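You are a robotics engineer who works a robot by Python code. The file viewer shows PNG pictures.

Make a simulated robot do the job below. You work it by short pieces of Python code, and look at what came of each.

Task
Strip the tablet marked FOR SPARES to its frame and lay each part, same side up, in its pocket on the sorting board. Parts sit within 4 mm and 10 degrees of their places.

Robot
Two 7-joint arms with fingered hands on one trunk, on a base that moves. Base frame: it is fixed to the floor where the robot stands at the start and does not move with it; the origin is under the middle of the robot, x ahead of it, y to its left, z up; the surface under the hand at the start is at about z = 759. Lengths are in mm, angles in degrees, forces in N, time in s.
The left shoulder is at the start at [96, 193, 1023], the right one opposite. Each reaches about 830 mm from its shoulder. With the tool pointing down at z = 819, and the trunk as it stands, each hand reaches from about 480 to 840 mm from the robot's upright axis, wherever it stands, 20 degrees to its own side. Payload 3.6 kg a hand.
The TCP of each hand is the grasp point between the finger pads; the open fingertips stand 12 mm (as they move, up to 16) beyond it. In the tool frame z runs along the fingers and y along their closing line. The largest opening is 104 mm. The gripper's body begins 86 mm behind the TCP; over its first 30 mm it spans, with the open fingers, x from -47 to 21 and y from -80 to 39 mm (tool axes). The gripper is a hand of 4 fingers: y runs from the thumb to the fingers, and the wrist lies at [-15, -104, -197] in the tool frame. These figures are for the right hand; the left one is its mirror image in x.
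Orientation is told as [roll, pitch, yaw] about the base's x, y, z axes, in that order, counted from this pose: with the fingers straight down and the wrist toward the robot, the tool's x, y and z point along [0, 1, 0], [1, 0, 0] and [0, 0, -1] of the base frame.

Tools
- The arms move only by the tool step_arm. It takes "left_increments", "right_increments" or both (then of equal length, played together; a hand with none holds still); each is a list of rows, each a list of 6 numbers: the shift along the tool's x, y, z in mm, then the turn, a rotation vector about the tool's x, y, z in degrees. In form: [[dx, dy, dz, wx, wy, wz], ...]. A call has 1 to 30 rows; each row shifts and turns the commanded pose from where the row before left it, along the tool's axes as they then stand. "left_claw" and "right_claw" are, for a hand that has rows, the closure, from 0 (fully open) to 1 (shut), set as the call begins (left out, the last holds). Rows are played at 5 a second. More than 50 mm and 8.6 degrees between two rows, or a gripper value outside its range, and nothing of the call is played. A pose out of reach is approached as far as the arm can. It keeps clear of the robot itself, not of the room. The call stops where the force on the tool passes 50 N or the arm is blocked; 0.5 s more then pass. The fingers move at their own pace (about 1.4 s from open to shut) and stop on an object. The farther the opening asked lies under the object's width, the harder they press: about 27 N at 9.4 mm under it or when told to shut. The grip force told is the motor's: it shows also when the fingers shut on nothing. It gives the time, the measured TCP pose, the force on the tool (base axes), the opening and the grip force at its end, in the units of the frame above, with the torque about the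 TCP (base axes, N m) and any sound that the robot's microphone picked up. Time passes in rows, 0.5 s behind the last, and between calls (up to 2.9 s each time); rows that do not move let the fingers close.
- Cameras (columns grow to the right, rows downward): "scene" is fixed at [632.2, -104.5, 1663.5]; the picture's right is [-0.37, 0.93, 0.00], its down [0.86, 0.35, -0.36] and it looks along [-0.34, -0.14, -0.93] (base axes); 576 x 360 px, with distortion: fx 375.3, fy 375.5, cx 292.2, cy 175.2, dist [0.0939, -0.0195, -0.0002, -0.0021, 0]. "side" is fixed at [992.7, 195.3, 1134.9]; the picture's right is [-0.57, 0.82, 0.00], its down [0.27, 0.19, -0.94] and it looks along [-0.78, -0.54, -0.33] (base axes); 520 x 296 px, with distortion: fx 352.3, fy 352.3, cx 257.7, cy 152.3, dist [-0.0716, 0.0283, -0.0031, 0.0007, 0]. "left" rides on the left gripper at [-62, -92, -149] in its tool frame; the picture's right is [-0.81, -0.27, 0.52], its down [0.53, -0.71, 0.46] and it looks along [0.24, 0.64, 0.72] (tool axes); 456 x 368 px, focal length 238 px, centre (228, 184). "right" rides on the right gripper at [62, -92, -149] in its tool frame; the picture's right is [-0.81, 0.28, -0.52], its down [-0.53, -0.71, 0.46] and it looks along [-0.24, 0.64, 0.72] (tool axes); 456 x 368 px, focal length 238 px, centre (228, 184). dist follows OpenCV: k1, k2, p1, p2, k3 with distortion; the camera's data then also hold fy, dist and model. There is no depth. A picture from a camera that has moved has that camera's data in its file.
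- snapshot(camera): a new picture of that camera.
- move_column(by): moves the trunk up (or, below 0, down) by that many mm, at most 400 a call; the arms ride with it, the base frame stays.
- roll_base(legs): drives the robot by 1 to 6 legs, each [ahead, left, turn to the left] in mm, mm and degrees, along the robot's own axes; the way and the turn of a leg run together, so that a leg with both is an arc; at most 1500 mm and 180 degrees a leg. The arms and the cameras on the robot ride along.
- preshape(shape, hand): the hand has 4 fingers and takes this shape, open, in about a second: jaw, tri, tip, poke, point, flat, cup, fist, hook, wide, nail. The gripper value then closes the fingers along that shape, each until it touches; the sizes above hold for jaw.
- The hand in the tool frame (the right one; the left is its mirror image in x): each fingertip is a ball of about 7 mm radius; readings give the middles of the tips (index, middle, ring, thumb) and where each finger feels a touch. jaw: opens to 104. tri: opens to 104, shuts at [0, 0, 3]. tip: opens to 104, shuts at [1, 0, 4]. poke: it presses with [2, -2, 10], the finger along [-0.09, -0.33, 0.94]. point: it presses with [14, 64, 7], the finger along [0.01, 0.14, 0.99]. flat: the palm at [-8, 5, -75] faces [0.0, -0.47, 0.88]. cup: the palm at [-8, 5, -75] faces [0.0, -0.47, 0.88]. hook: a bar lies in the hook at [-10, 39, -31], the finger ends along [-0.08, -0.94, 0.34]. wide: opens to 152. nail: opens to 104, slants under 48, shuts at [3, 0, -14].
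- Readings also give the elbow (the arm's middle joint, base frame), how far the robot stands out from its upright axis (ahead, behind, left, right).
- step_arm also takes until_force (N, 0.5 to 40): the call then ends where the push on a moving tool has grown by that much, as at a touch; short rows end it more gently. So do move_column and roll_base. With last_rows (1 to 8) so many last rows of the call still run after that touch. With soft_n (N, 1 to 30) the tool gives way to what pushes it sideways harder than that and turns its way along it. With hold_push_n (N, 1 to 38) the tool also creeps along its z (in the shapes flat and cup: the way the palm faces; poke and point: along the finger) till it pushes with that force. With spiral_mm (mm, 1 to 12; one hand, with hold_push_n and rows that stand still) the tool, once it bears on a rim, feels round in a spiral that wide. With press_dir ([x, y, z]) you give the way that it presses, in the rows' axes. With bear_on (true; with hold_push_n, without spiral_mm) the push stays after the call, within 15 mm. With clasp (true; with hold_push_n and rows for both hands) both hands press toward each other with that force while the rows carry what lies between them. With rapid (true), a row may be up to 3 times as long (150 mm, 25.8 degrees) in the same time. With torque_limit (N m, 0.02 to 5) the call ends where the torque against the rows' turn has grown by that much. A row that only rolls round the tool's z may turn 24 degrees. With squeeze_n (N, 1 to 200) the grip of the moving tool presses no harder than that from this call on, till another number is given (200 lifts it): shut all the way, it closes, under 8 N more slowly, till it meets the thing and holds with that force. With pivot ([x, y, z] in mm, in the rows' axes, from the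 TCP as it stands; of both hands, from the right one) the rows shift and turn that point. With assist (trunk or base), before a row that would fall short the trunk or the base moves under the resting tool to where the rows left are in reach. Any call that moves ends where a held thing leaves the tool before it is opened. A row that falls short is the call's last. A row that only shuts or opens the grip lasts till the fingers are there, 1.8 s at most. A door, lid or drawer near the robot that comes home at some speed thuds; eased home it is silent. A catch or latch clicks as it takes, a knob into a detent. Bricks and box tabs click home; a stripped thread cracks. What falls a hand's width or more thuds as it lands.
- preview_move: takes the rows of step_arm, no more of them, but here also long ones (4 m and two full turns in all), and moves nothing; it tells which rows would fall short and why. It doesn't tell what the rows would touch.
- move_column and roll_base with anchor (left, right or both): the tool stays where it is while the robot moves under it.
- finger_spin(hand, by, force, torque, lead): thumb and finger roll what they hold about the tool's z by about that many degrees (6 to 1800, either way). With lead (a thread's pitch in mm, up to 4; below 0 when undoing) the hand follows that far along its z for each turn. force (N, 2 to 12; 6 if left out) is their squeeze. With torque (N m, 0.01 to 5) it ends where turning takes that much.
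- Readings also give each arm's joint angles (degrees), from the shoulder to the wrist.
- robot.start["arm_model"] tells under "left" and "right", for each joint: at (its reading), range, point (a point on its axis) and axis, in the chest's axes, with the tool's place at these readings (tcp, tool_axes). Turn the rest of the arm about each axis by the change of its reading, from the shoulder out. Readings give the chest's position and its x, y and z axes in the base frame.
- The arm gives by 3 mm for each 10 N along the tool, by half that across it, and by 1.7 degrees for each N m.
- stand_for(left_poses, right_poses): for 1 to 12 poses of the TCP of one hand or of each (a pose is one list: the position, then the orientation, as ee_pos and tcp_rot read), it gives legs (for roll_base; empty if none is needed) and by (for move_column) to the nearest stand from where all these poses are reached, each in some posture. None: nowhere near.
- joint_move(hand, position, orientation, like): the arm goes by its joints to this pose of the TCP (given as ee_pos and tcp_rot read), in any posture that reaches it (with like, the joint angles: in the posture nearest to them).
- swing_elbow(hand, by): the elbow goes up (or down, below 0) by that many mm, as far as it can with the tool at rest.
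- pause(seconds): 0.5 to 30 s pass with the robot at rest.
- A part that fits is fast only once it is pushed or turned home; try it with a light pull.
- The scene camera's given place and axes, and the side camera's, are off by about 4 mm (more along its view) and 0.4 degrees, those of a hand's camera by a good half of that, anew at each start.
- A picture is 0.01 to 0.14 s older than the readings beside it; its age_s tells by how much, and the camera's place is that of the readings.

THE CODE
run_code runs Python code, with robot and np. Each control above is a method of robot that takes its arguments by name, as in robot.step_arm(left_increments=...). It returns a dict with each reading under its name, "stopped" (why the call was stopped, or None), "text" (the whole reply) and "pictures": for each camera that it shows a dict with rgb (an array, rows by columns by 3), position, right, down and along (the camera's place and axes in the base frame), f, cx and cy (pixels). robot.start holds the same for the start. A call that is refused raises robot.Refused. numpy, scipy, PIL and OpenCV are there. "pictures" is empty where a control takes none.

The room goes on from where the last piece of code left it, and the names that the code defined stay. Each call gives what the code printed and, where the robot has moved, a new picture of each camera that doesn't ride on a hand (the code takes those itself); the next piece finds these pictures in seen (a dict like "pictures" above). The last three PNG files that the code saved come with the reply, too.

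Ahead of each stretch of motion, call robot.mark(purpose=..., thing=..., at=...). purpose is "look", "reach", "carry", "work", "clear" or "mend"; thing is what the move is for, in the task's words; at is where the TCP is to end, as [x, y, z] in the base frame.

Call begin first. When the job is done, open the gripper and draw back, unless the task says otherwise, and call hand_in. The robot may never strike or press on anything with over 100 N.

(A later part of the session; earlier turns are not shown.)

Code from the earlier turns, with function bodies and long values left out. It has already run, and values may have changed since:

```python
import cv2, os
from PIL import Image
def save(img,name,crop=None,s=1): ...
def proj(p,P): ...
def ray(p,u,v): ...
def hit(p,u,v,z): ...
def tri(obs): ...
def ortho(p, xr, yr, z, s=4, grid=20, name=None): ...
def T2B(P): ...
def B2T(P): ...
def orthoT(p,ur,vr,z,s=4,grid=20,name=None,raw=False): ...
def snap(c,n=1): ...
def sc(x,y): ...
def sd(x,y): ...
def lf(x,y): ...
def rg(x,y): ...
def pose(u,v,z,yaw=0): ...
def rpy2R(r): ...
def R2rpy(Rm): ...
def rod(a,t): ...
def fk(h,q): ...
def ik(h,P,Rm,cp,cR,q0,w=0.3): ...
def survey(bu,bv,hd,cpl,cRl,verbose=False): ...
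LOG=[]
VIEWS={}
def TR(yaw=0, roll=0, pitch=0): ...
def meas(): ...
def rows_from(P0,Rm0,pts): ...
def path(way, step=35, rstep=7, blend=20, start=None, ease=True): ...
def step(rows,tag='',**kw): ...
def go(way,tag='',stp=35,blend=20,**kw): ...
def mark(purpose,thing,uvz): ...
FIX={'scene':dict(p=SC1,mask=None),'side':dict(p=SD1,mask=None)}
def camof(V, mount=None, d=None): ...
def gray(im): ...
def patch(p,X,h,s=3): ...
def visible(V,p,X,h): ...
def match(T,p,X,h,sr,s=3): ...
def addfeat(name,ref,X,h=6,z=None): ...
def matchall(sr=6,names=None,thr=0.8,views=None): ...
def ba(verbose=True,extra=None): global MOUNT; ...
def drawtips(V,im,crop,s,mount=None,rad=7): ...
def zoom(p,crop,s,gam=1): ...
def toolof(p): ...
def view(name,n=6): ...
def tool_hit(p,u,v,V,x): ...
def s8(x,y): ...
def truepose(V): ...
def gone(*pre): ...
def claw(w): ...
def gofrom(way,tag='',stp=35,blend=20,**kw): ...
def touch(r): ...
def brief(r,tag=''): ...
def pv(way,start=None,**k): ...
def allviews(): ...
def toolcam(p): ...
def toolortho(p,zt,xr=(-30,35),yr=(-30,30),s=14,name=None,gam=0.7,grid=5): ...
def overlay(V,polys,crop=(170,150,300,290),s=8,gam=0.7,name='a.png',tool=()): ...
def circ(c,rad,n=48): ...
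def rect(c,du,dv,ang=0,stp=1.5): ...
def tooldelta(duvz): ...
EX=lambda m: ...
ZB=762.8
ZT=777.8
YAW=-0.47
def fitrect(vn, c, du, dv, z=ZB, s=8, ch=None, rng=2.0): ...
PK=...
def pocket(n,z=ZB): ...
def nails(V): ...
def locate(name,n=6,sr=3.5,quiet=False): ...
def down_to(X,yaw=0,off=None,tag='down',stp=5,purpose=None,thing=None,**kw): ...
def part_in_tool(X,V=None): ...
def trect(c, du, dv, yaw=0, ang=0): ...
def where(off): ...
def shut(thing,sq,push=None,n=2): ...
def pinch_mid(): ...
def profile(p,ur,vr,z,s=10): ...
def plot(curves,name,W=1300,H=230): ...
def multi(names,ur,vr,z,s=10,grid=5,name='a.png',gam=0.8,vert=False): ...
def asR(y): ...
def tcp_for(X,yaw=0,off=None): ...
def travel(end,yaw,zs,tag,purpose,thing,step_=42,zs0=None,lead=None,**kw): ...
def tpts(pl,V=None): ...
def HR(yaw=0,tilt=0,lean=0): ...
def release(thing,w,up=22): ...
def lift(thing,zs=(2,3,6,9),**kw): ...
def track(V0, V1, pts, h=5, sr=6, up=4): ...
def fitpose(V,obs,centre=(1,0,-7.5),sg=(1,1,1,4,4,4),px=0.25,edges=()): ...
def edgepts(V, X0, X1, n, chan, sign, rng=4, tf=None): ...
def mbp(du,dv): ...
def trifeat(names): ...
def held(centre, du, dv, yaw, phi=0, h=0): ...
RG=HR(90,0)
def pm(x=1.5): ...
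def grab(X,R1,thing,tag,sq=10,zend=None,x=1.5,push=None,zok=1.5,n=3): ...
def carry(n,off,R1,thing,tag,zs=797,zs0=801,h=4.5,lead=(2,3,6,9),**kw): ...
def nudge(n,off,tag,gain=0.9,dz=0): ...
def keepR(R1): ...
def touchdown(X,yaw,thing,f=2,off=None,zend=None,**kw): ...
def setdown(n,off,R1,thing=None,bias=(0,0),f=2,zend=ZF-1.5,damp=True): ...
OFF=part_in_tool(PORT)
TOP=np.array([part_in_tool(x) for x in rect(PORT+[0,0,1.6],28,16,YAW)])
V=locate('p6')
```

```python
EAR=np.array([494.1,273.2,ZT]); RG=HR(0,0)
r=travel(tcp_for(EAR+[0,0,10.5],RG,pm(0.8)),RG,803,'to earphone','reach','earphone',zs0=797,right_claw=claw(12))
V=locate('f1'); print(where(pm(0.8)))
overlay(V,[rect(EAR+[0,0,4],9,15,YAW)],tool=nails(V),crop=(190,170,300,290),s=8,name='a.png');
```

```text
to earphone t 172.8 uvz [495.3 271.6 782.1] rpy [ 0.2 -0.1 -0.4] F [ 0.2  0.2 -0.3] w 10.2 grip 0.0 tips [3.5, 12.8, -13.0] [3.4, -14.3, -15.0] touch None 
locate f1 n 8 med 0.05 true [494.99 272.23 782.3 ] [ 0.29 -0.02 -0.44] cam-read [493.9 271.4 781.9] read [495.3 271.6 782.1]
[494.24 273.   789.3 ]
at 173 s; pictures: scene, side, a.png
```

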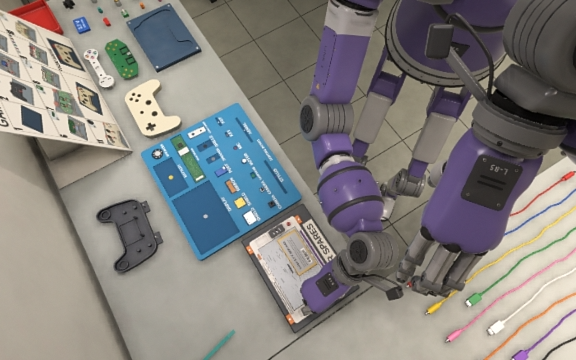

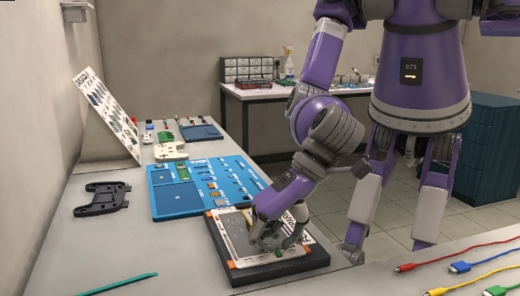

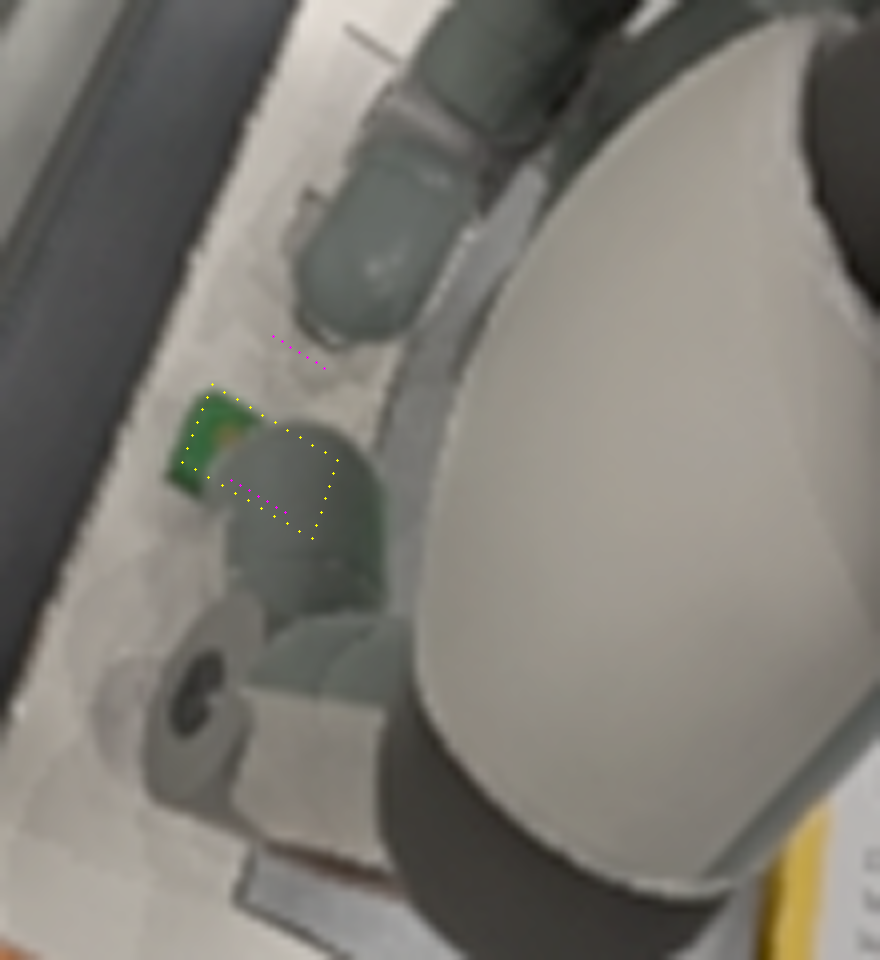

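```python
r,V=grab(EAR,RG,'earphone','f2',sq=10,x=0.8)
OFF=part_in_tool(EAR); print(OFF)
overlay(V,[rect(EAR+[0,0,4],9,15,YAW)],tool=nails(V),crop=(190,170,300,290),s=8,name='a.png');
```

```text
touch t 174.9 uvz [494.  272.5 769.5] rpy [ 0.2  0.  -0.3] F [ 0.8 -0.3  1.1] w 10.4 grip 0.1 tips [3.5, 12.8, -13.0] [3.4, -14.3, -15.0] touch [[7.3, 11.5, -6.4], None, None, None] STOP stopped in row 8 (right hand): the force on the tool changed by as much as was asked; the commanded pose now l
locate f2a n 5 med 0.09 true [494.34 272.34 770.51] [ 0.29 -0.01 -0.37] cam-read [494.4 272.8 770.1] read [494.  272.5 769.5]
pinch at [493.6  273.11 777.51]
touches [array([505.89, 279.53, 776.95])]
shut t 176.4 uvz [494.1 272.3 769.4] rpy [ 0.2  0.  -0.3] F [ 0.6 -0.2  1. ] w 5.0 grip 9.8 tips [3.8, 8.3, -14.8] [2.6, -11.1, -14.9] touch [[-0.5, 3.0, -8.4], None, None, [-1.0, -7.0, -7.8]] 
    {'left_mean force': [0.06, 0.03, -0.03], 'right_mean force': [0.14, -0.38, 0.76]}
locate f2b n 5 med 0.1 true [494.54 272.3  770.6 ] [ 0.31  0.03 -0.4 ] cam-read [494.6 272.7 770. ] read [494.1 272.3 769.4]
touches [array([497.54, 271.73, 779.  ]), array([487.53, 271.31, 778.4 ])]
[ 0.93498223 -0.44705166 -7.19087747]
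at 176 s; pictures: scene, side, a.png
```

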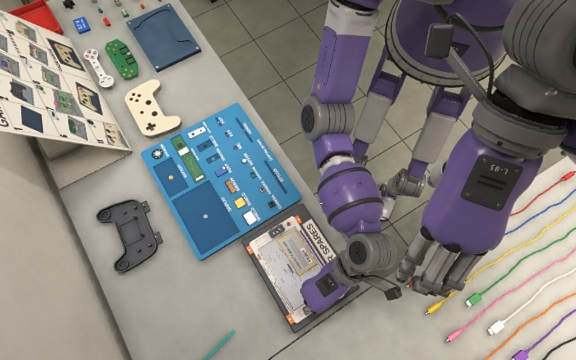

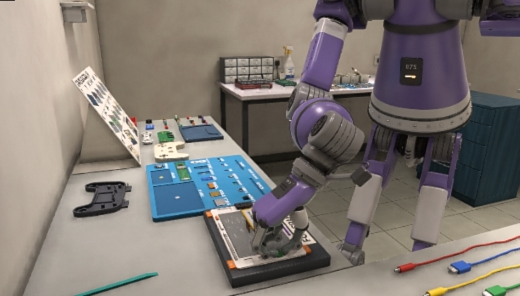

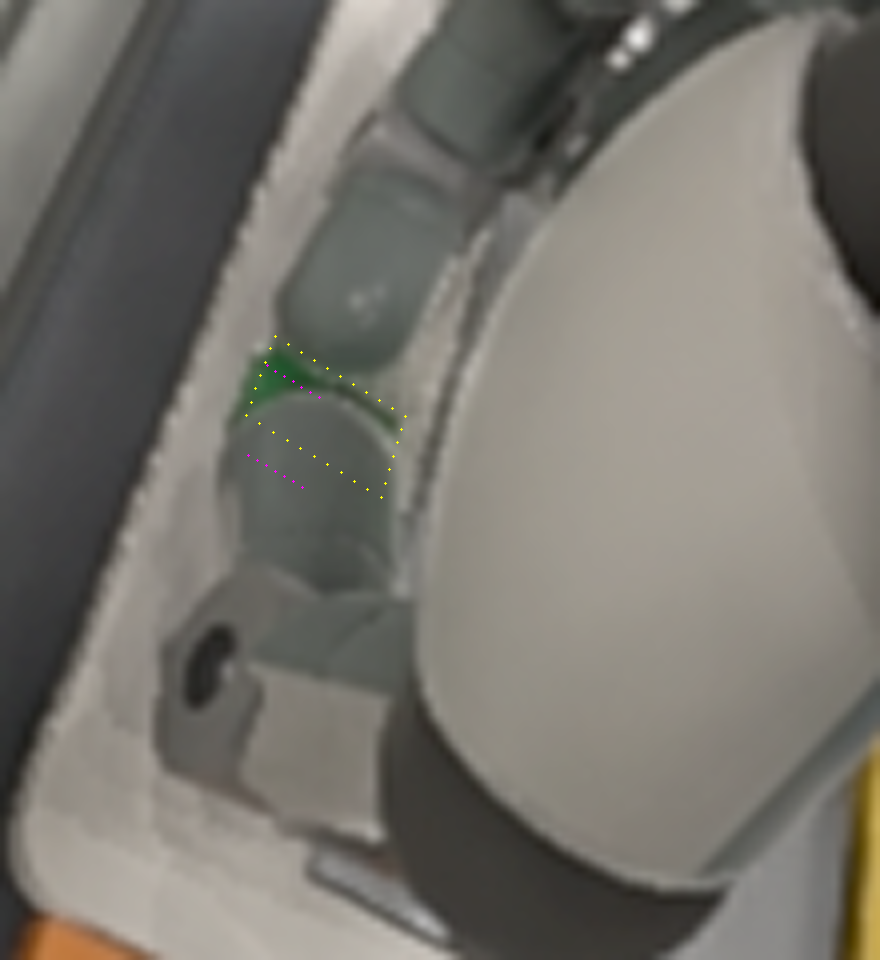

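```python
gone('ear')
OFF=OFF+[0,-1.1,0]
TOP=held(OFF,9,15,0,0,4)
r,V=carry('ear',OFF,RG,'earphone','f3')
overlay(V,[pocket('ear')],tool=[TOP],crop=(190,170,300,290),s=8,name='a.png');
ims=[toolortho(VIEWS[k]['p'],-11.2,(-12,15),(-12,10),s=26) for k in ('f2b','f3')]
Image.fromarray(np.hstack(ims)).save('b.png')
```

```text
carry t 179.8 uvz [470.1 -69.6 762.7] rpy [ 0.   0.2 -0.3] F [-0.  -0.6 -0.6] w 4.8 grip 10.8 tips [3.7, 7.7, -14.0] [2.6, -11.1, -14.9] touch [[-1.0, 2.8, -7.8], None, None, [-0.6, -6.1, -8.1]] 
locate f3 n 17 med 0.09 true [469.99 -68.7  762.28] [-0.02  0.22 -0.31] cam-read [469.  -68.  762.3] read [470.1 -69.6 762.7]
[468.48 -67.76 769.47] (469.8, -68.4, 11.6, 17.6)
at 180 s; pictures: scene, side, a.png, b.png
```

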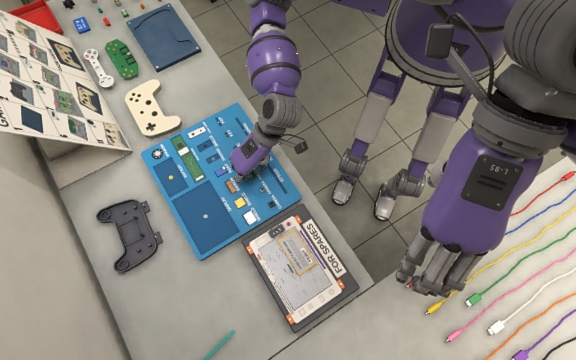

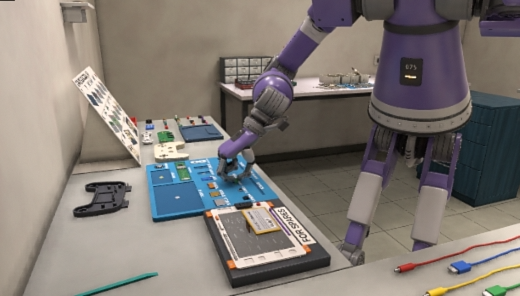

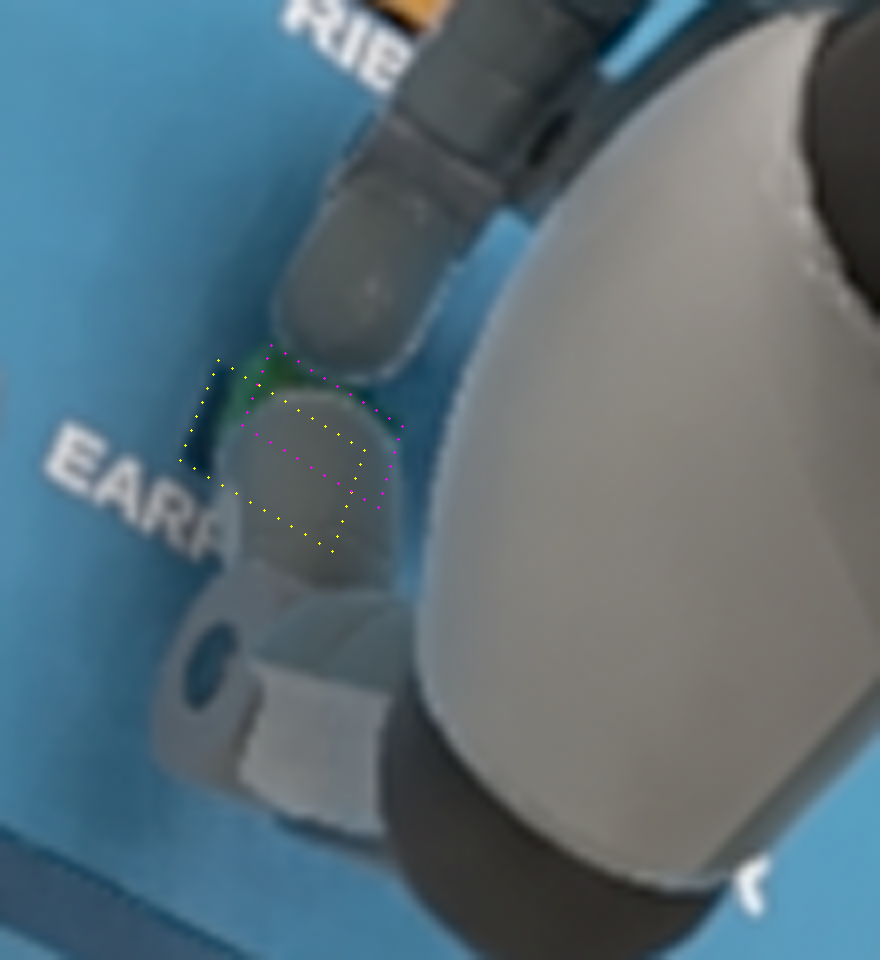

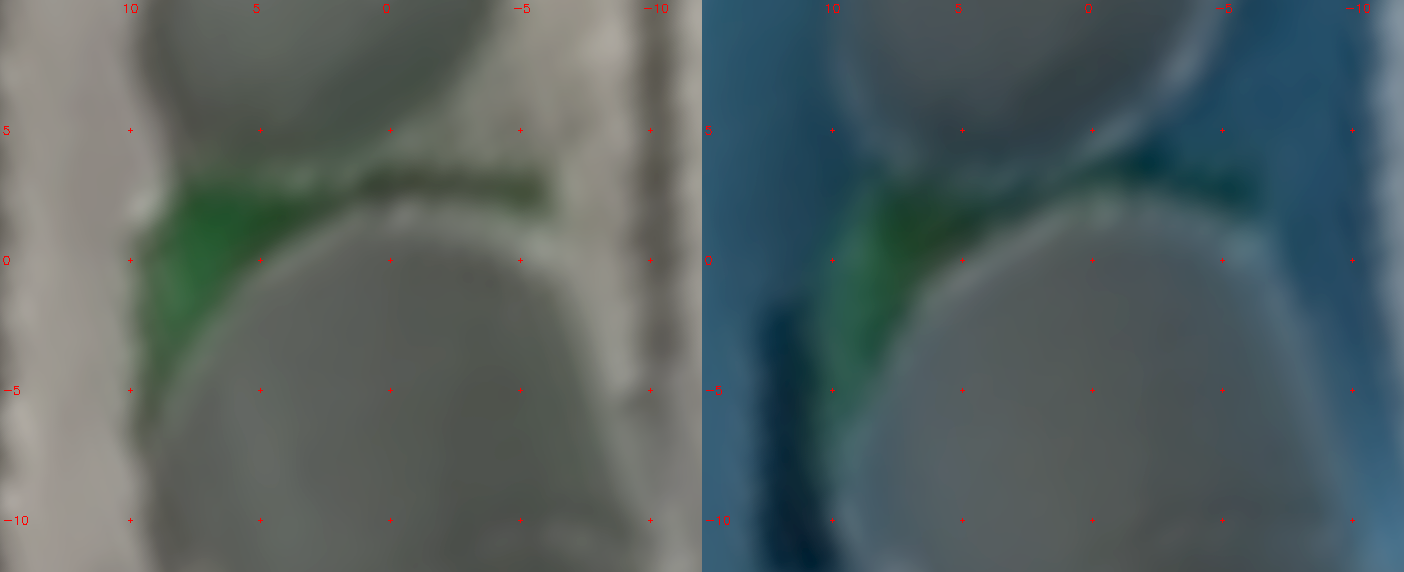

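```python
OFF=OFF+[0.2,0,0]
r=setdown('ear',OFF,RG,'earphone')
V=locate('f4'); V['skip']=True; print(where(OFF),PK['ear'])
overlay(V,[pocket('ear')],tool=[TOP],crop=(190,170,300,290),s=8,name='a.png');
```

```text
set t 182.1 uvz [472.  -69.5 755.2] rpy [-0.1  0.2 -0.3] F [-0.7  0.3  0.5] w 4.9 grip 10.4 tips [3.7, 7.7, -14.0] [2.6, -11.1, -14.9] touch [[-1.3, 3.1, -8.5], None, None, [-1.2, -6.3, -8.2]] STOP stopped in row 9 (right hand): the force on the tool changed by as much as was asked; the commanded pose now l
locate f4 n 18 med 0.1 true [470.84 -69.55 755.08] [-0.06  0.21 -0.33] cam-read [469.8 -70.2 755.3] read [472.  -69.5 755.2]
[469.33 -68.4  762.27] (469.8, -68.4, 11.6, 17.6)
at 182 s; pictures: scene, side, a.png
```

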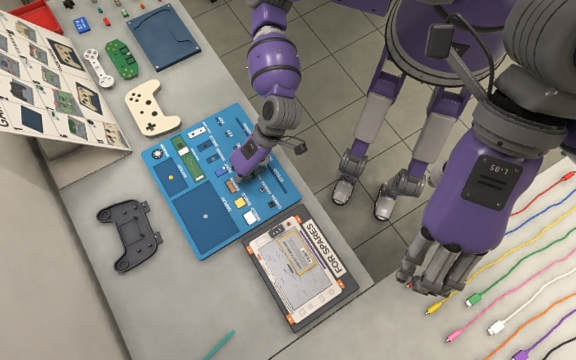

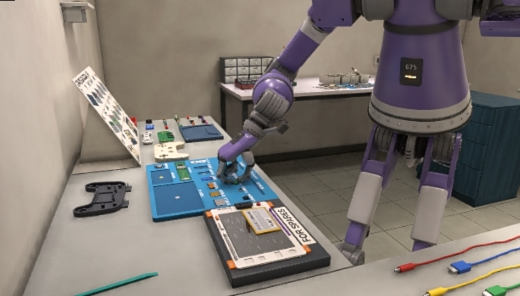

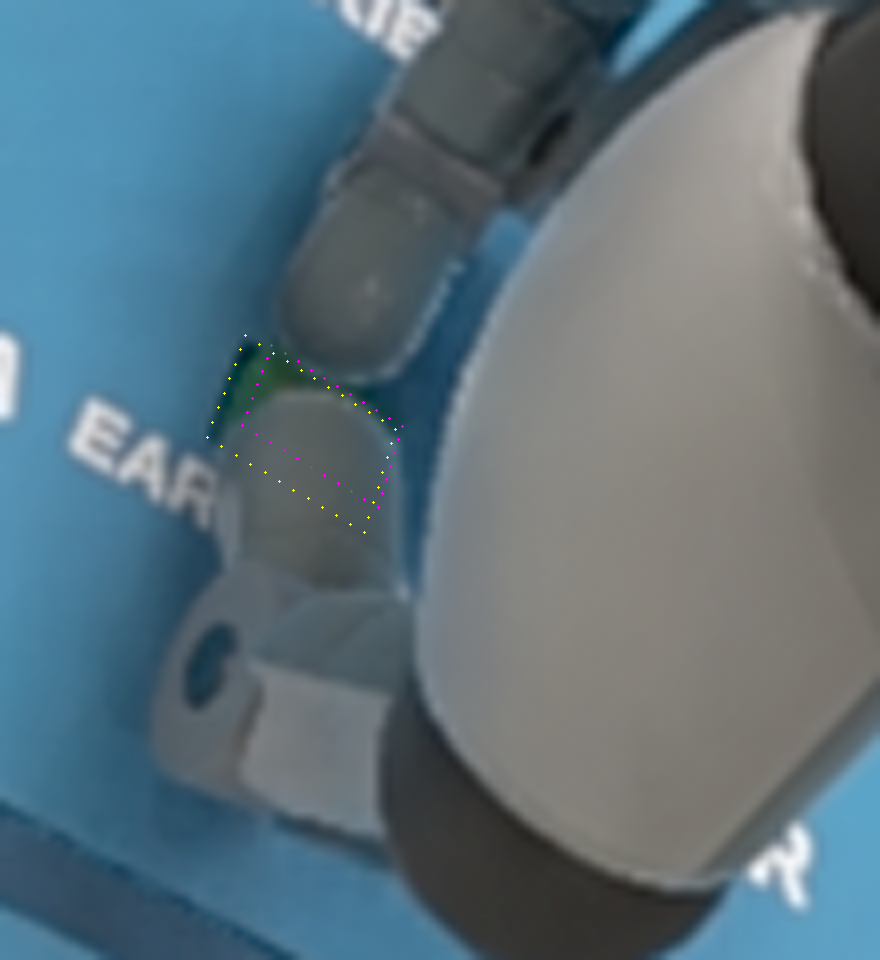

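```python
gone('d_ear')
r=release('earphone',11)
V=locate('f5')
multi(['f5'],(400,490),(-140,-10),ZB,s=8,name='a.png')
multi(['h2','a1','a4','g5','g8'],(555,573),(105,270),ZT+1,s=11,name='b.png',vert=True)
```

```text
release t 184.0 uvz [470.  -70.8 777.2] rpy [-0.1  0.1 -0.3] F [ 0.8 -0.1  0.2] w 10.8 grip 0.0 tips [2.6, 11.9, -14.1] [3.7, -13.3, -15.3] touch None 
locate f5 n 17 med 0.08 true [470.39 -70.44 777.37] [-0.09  0.17 -0.33] cam-read [469.4 -70.9 777.1] read [470.  -70.8 777.2]
at 184 s; pictures: scene, side, a.png, b.png
```

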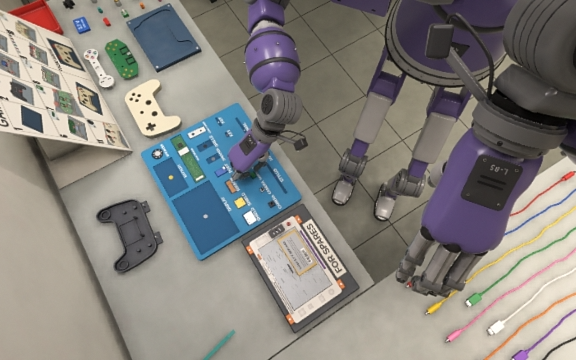

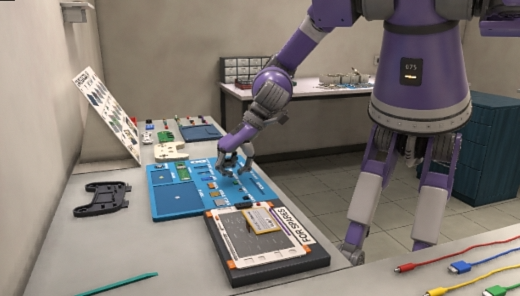

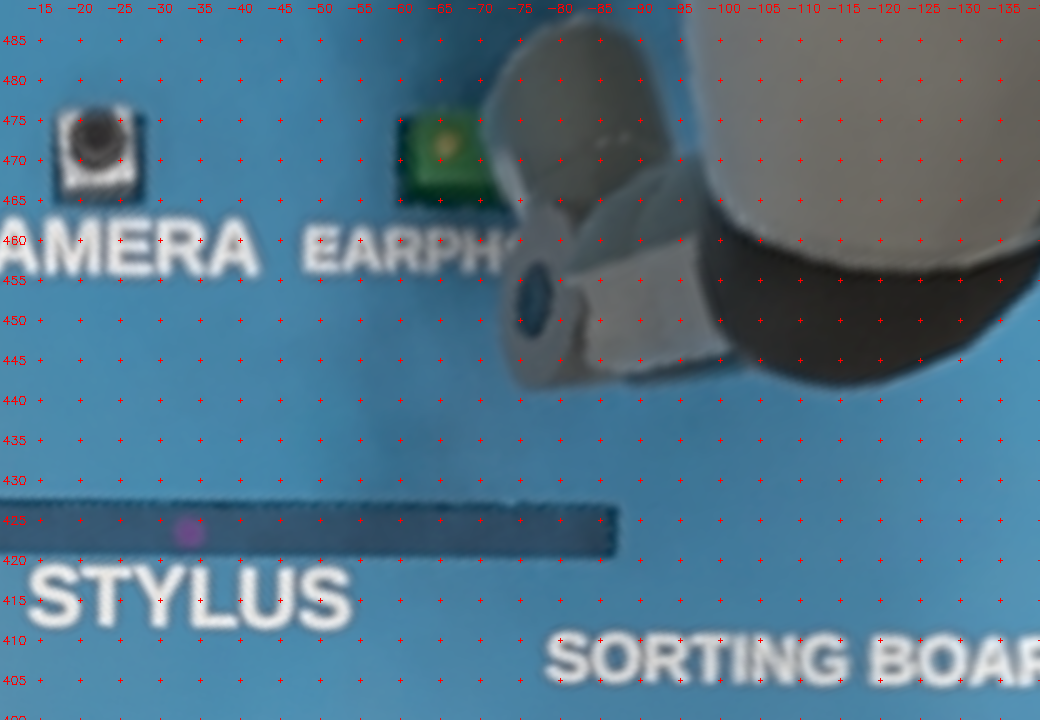

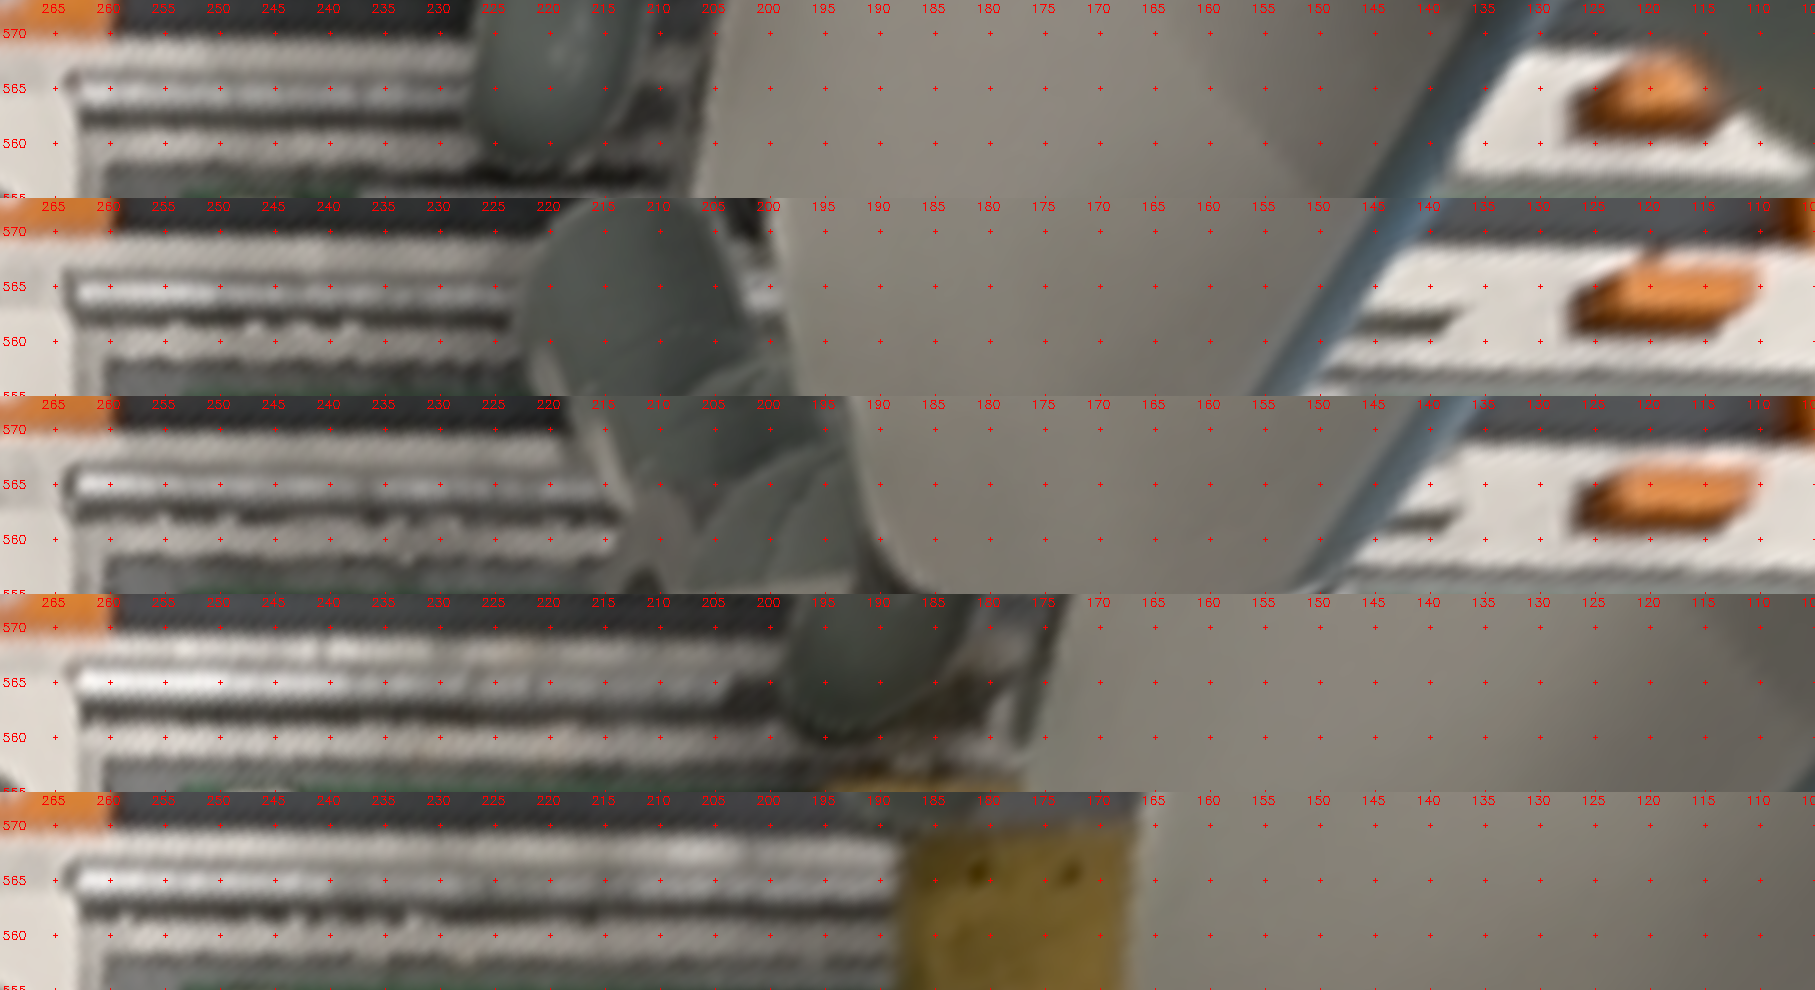

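```python
multi(['v3','r1','r8','m1','m4','h4','g9','p1','f1'],(553,575),(105,270),ZT,s=9,name='a.png',vert=True)
```

```text
at 184 s; pictures: a.png
```

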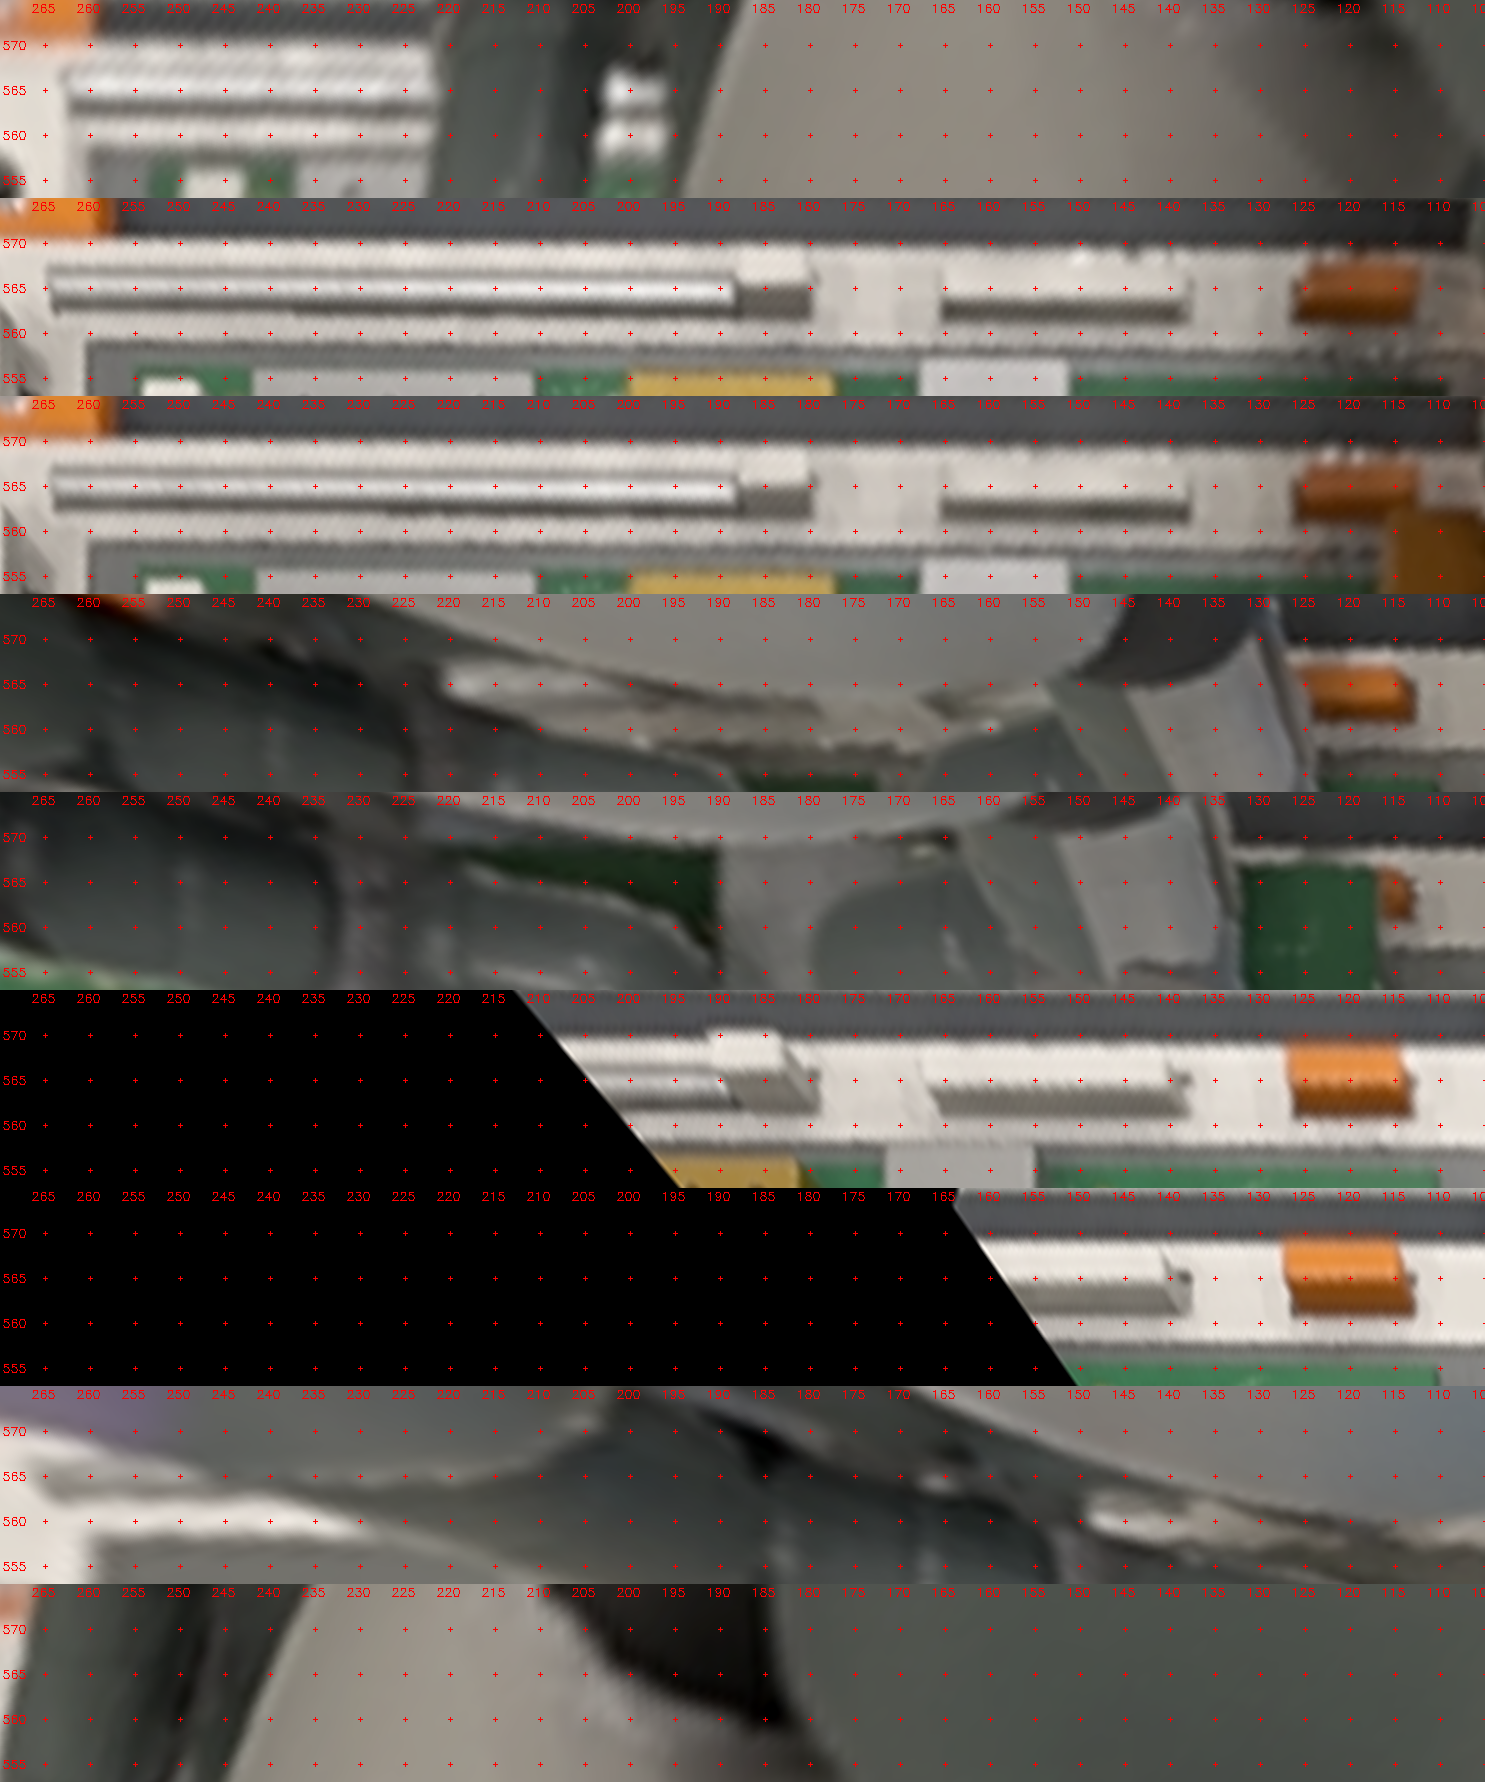

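```python
for tag,rows,kw,r_ in LOG:
    if 55<r_['t']<64: brief(r_,tag); print('   ',np.round(r_['right_fingertips'],1).tolist())
ims=[zoom(VIEWS[k]['p'],(205,190,255,250),16,0.6) for k in ('a2','a3')]
Image.fromarray(np.hstack(ims)).save('a.png')
FIX['scene2']=dict(p=snap('scene',8),d=FIX['scene']['d'])
FIX['side2']=dict(p=snap('side',8),d=FIX['side']['d'])
multi(['f1','e1','side2'],(455,575),(255,290),ZT,s=9,name='b.png')
```

```text
release t 55.2 uvz [533.1  21.3 779. ] rpy [ 3.   0.1 -0.4] F [-0.6  0.1  0.2] w 23.0 grip 0.0 tips [1.6, 18.4, -13.0] [1.6, -20.5, -14.3] touch None 
    [[1.6, 18.4, -13.0], [-8.8, -3.6, -48.2], [-24.1, -7.1, -55.6], [1.6, -20.5, -14.3]]
to aerial t 57.3 uvz [562.9 219.5 780. ] rpy [ 0.1 -0.3 -0.3] F [-0.3  0.1 -0.3] w 6.0 grip 0.1 tips [4.1, 10.1, -13.5] [4.1, -12.1, -14.7] touch None 
    [[4.1, 10.1, -13.5], [-8.3, -4.0, -47.4], [-24.4, -6.8, -55.6], [4.1, -12.1, -14.7]]
touch t 59.1 uvz [563.5 217.7 772.6] rpy [-0.2 -0.2 -0.7] F [-1.1  0.2  1. ] w 6.0 grip 0.0 tips [4.1, 10.1, -13.5] [4.1, -12.1, -14.7] touch [None, None, None, [3.7, -11.5, -6.6]] STOP stopped in row 7 (right hand): the force on the tool changed by as much as was asked; the commanded pose now l
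    [[4.1, 10.1, -13.5], [-8.3, -4.0, -47.4], [-24.4, -6.8, -55.6], [4.1, -12.1, -14.7]]
shut t 60.6 uvz [562.4 217.9 771.6] rpy [-0.1 -0.2 -0.7] F [0.  0.1 2. ] w 0.0 grip 7.9 tips [3.9, 3.6, -15.1] [3.1, -7.4, -16.2] touch None 
    {'left_mean force': [-0.01, 0.1, 0.02], 'right_mean force': [-0.49, 0.18, 1.75]}
    [[3.9, 3.6, -15.1], [-7.6, -4.4, -55.1], [-24.2, -5.4, -63.1], [3.1, -7.4, -16.2]]
lift t 61.8 uvz [562.7 217.2 789.3] rpy [-0.1 -0.2 -0.7] F [ 0.2 -0.4  0.8] w 0.0 grip 8.1 tips [4.7, 4.0, -15.0] [2.7, -5.9, -15.4] touch None 
    [[4.7, 4.0, -15.0], [-7.6, -1.9, -58.8], [-25.1, -4.2, -65.9], [2.7, -5.9, -15.4]]
at 184 s; pictures: a.png, b.png
```

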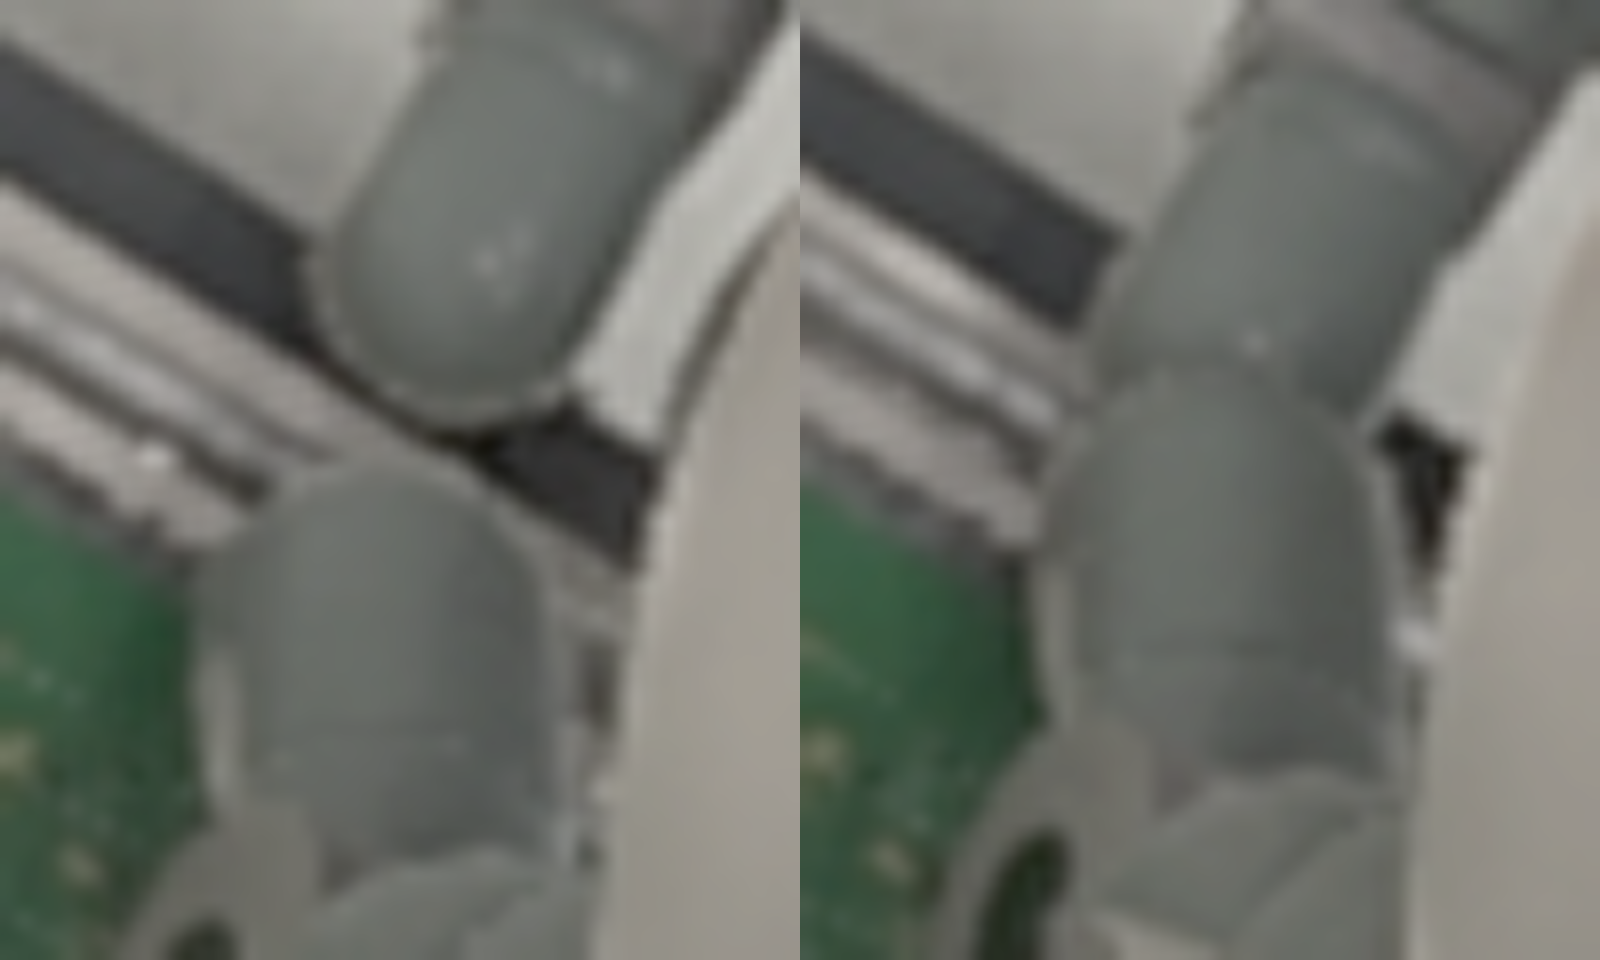

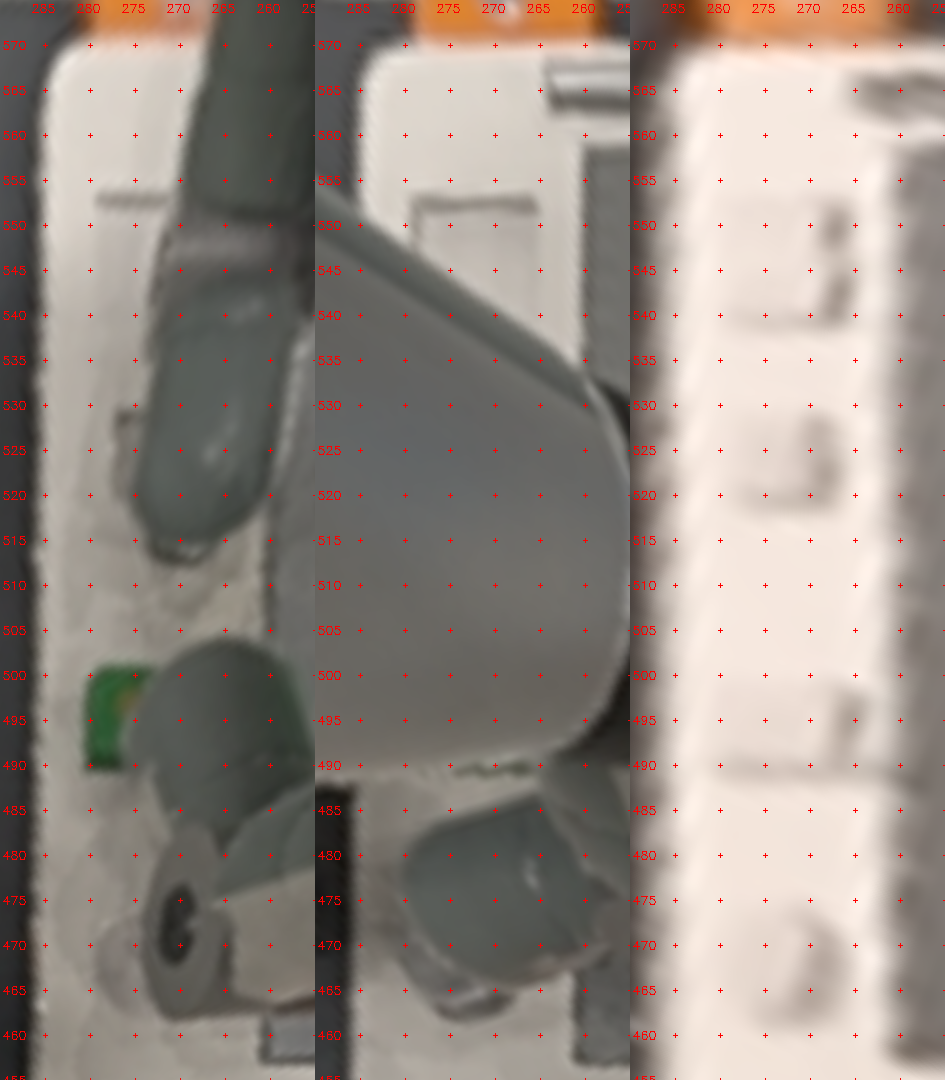

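```python
def prof(k,vr,ur=(555,574),z=ZT,s=20):
    V_={**VIEWS,**FIX}[k]; p=camof(V_)
    us=np.arange(ur[0],ur[1],1/s); vs=np.arange(vr[0],vr[1],0.25)
    U,Vv=np.meshgrid(us,vs); U=U+(Vv-221.4)*np.tan(np.radians(-YAW))
    uv=proj(p,T2B(np.stack([U,Vv,np.full_like(U,z)],-1).reshape(-1,3))).reshape(*U.shape,2).astype(np.float32)
    im=cv2.remap(np.ascontiguousarray(p['rgb']),uv[...,0],uv[...,1],cv2.INTER_CUBIC).astype(float).mean(0)
    c=B2T(p['position']); return us,im,(564-c[0])/(c[2]-z)
rows_=[]
for k,vr in [('scene2',(200,255)),('side2',(200,255)),('a1',(232,258)),('a2',(232,258)),('h2',(232,258)),('g5',(215,258)),('r1',(200,255)),('r8',(200,255)),('s2',(240,258)),('v3',(230,258)),('e1',(256,261)),('h4',(192,202))]:
    us,im,t=prof(k,vr); g=im.mean(1); g=(g-g.min())/(g.max()-g.min())
    st=np.repeat(np.repeat((255*g)[None,:,None],3,2),50,0).astype(np.uint8); st=np.ascontiguousarray(cv2.resize(st,(len(us)*3,50)))
    for u in range(556,574): cv2.line(st,(int((u-555)*60),42),(int((u-555)*60),50),(255,0,0),1); cv2.putText(st,str(u),(int((u-555)*60)-12,40),0,0.35,(255,0,0),1)
    cv2.putText(st,f'{k} {t:.2f}',(2,14),0,0.5,(0,160,255),1); rows_.append(st)
Image.fromarray(np.vstack(rows_)).save('a.png')
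```

```text
at 184 s; pictures: a.png
```

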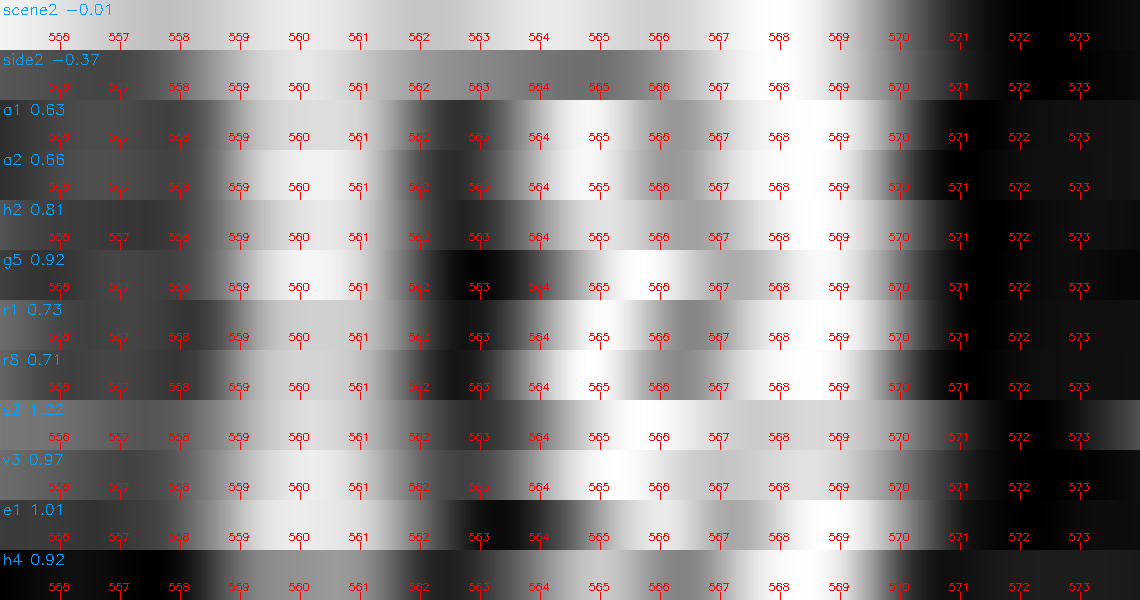

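```python
AER=np.array([564.0,221.4,ZT]); GP=np.array([564.0,219.5,ZT])
r=travel(tcp_for(GP+[0,0,9],RG,pm(0.0)),RG,803,'to aerial','reach','aerial',zs0=797,right_claw=claw(5.5))
V=locate('i1'); print(where(pm(0.0)))
overlay(V,[rect(AER+[0,0,0.7],4,84,YAW)],tool=nails(V),crop=(160,160,300,290),s=7,name='a.png');
```

```text
to aerial t 186.4 uvz [567.2 220.1 778.6] rpy [-0.1  0.2 -0.3] F [ 0.9 -0.4  0.8] w 5.6 grip 0.0 tips [2.5, 10.3, -14.6] [1.8, -10.0, -15.2] touch None 
locate i1 n 3 med 0.1 true [567.43 219.76 777.48] [-0.1   0.17 -0.32] cam-read [567.6 220.  777.7] read [567.2 220.1 778.6]
[567.6  219.77 784.48]
at 186 s; pictures: scene, side, a.png
```

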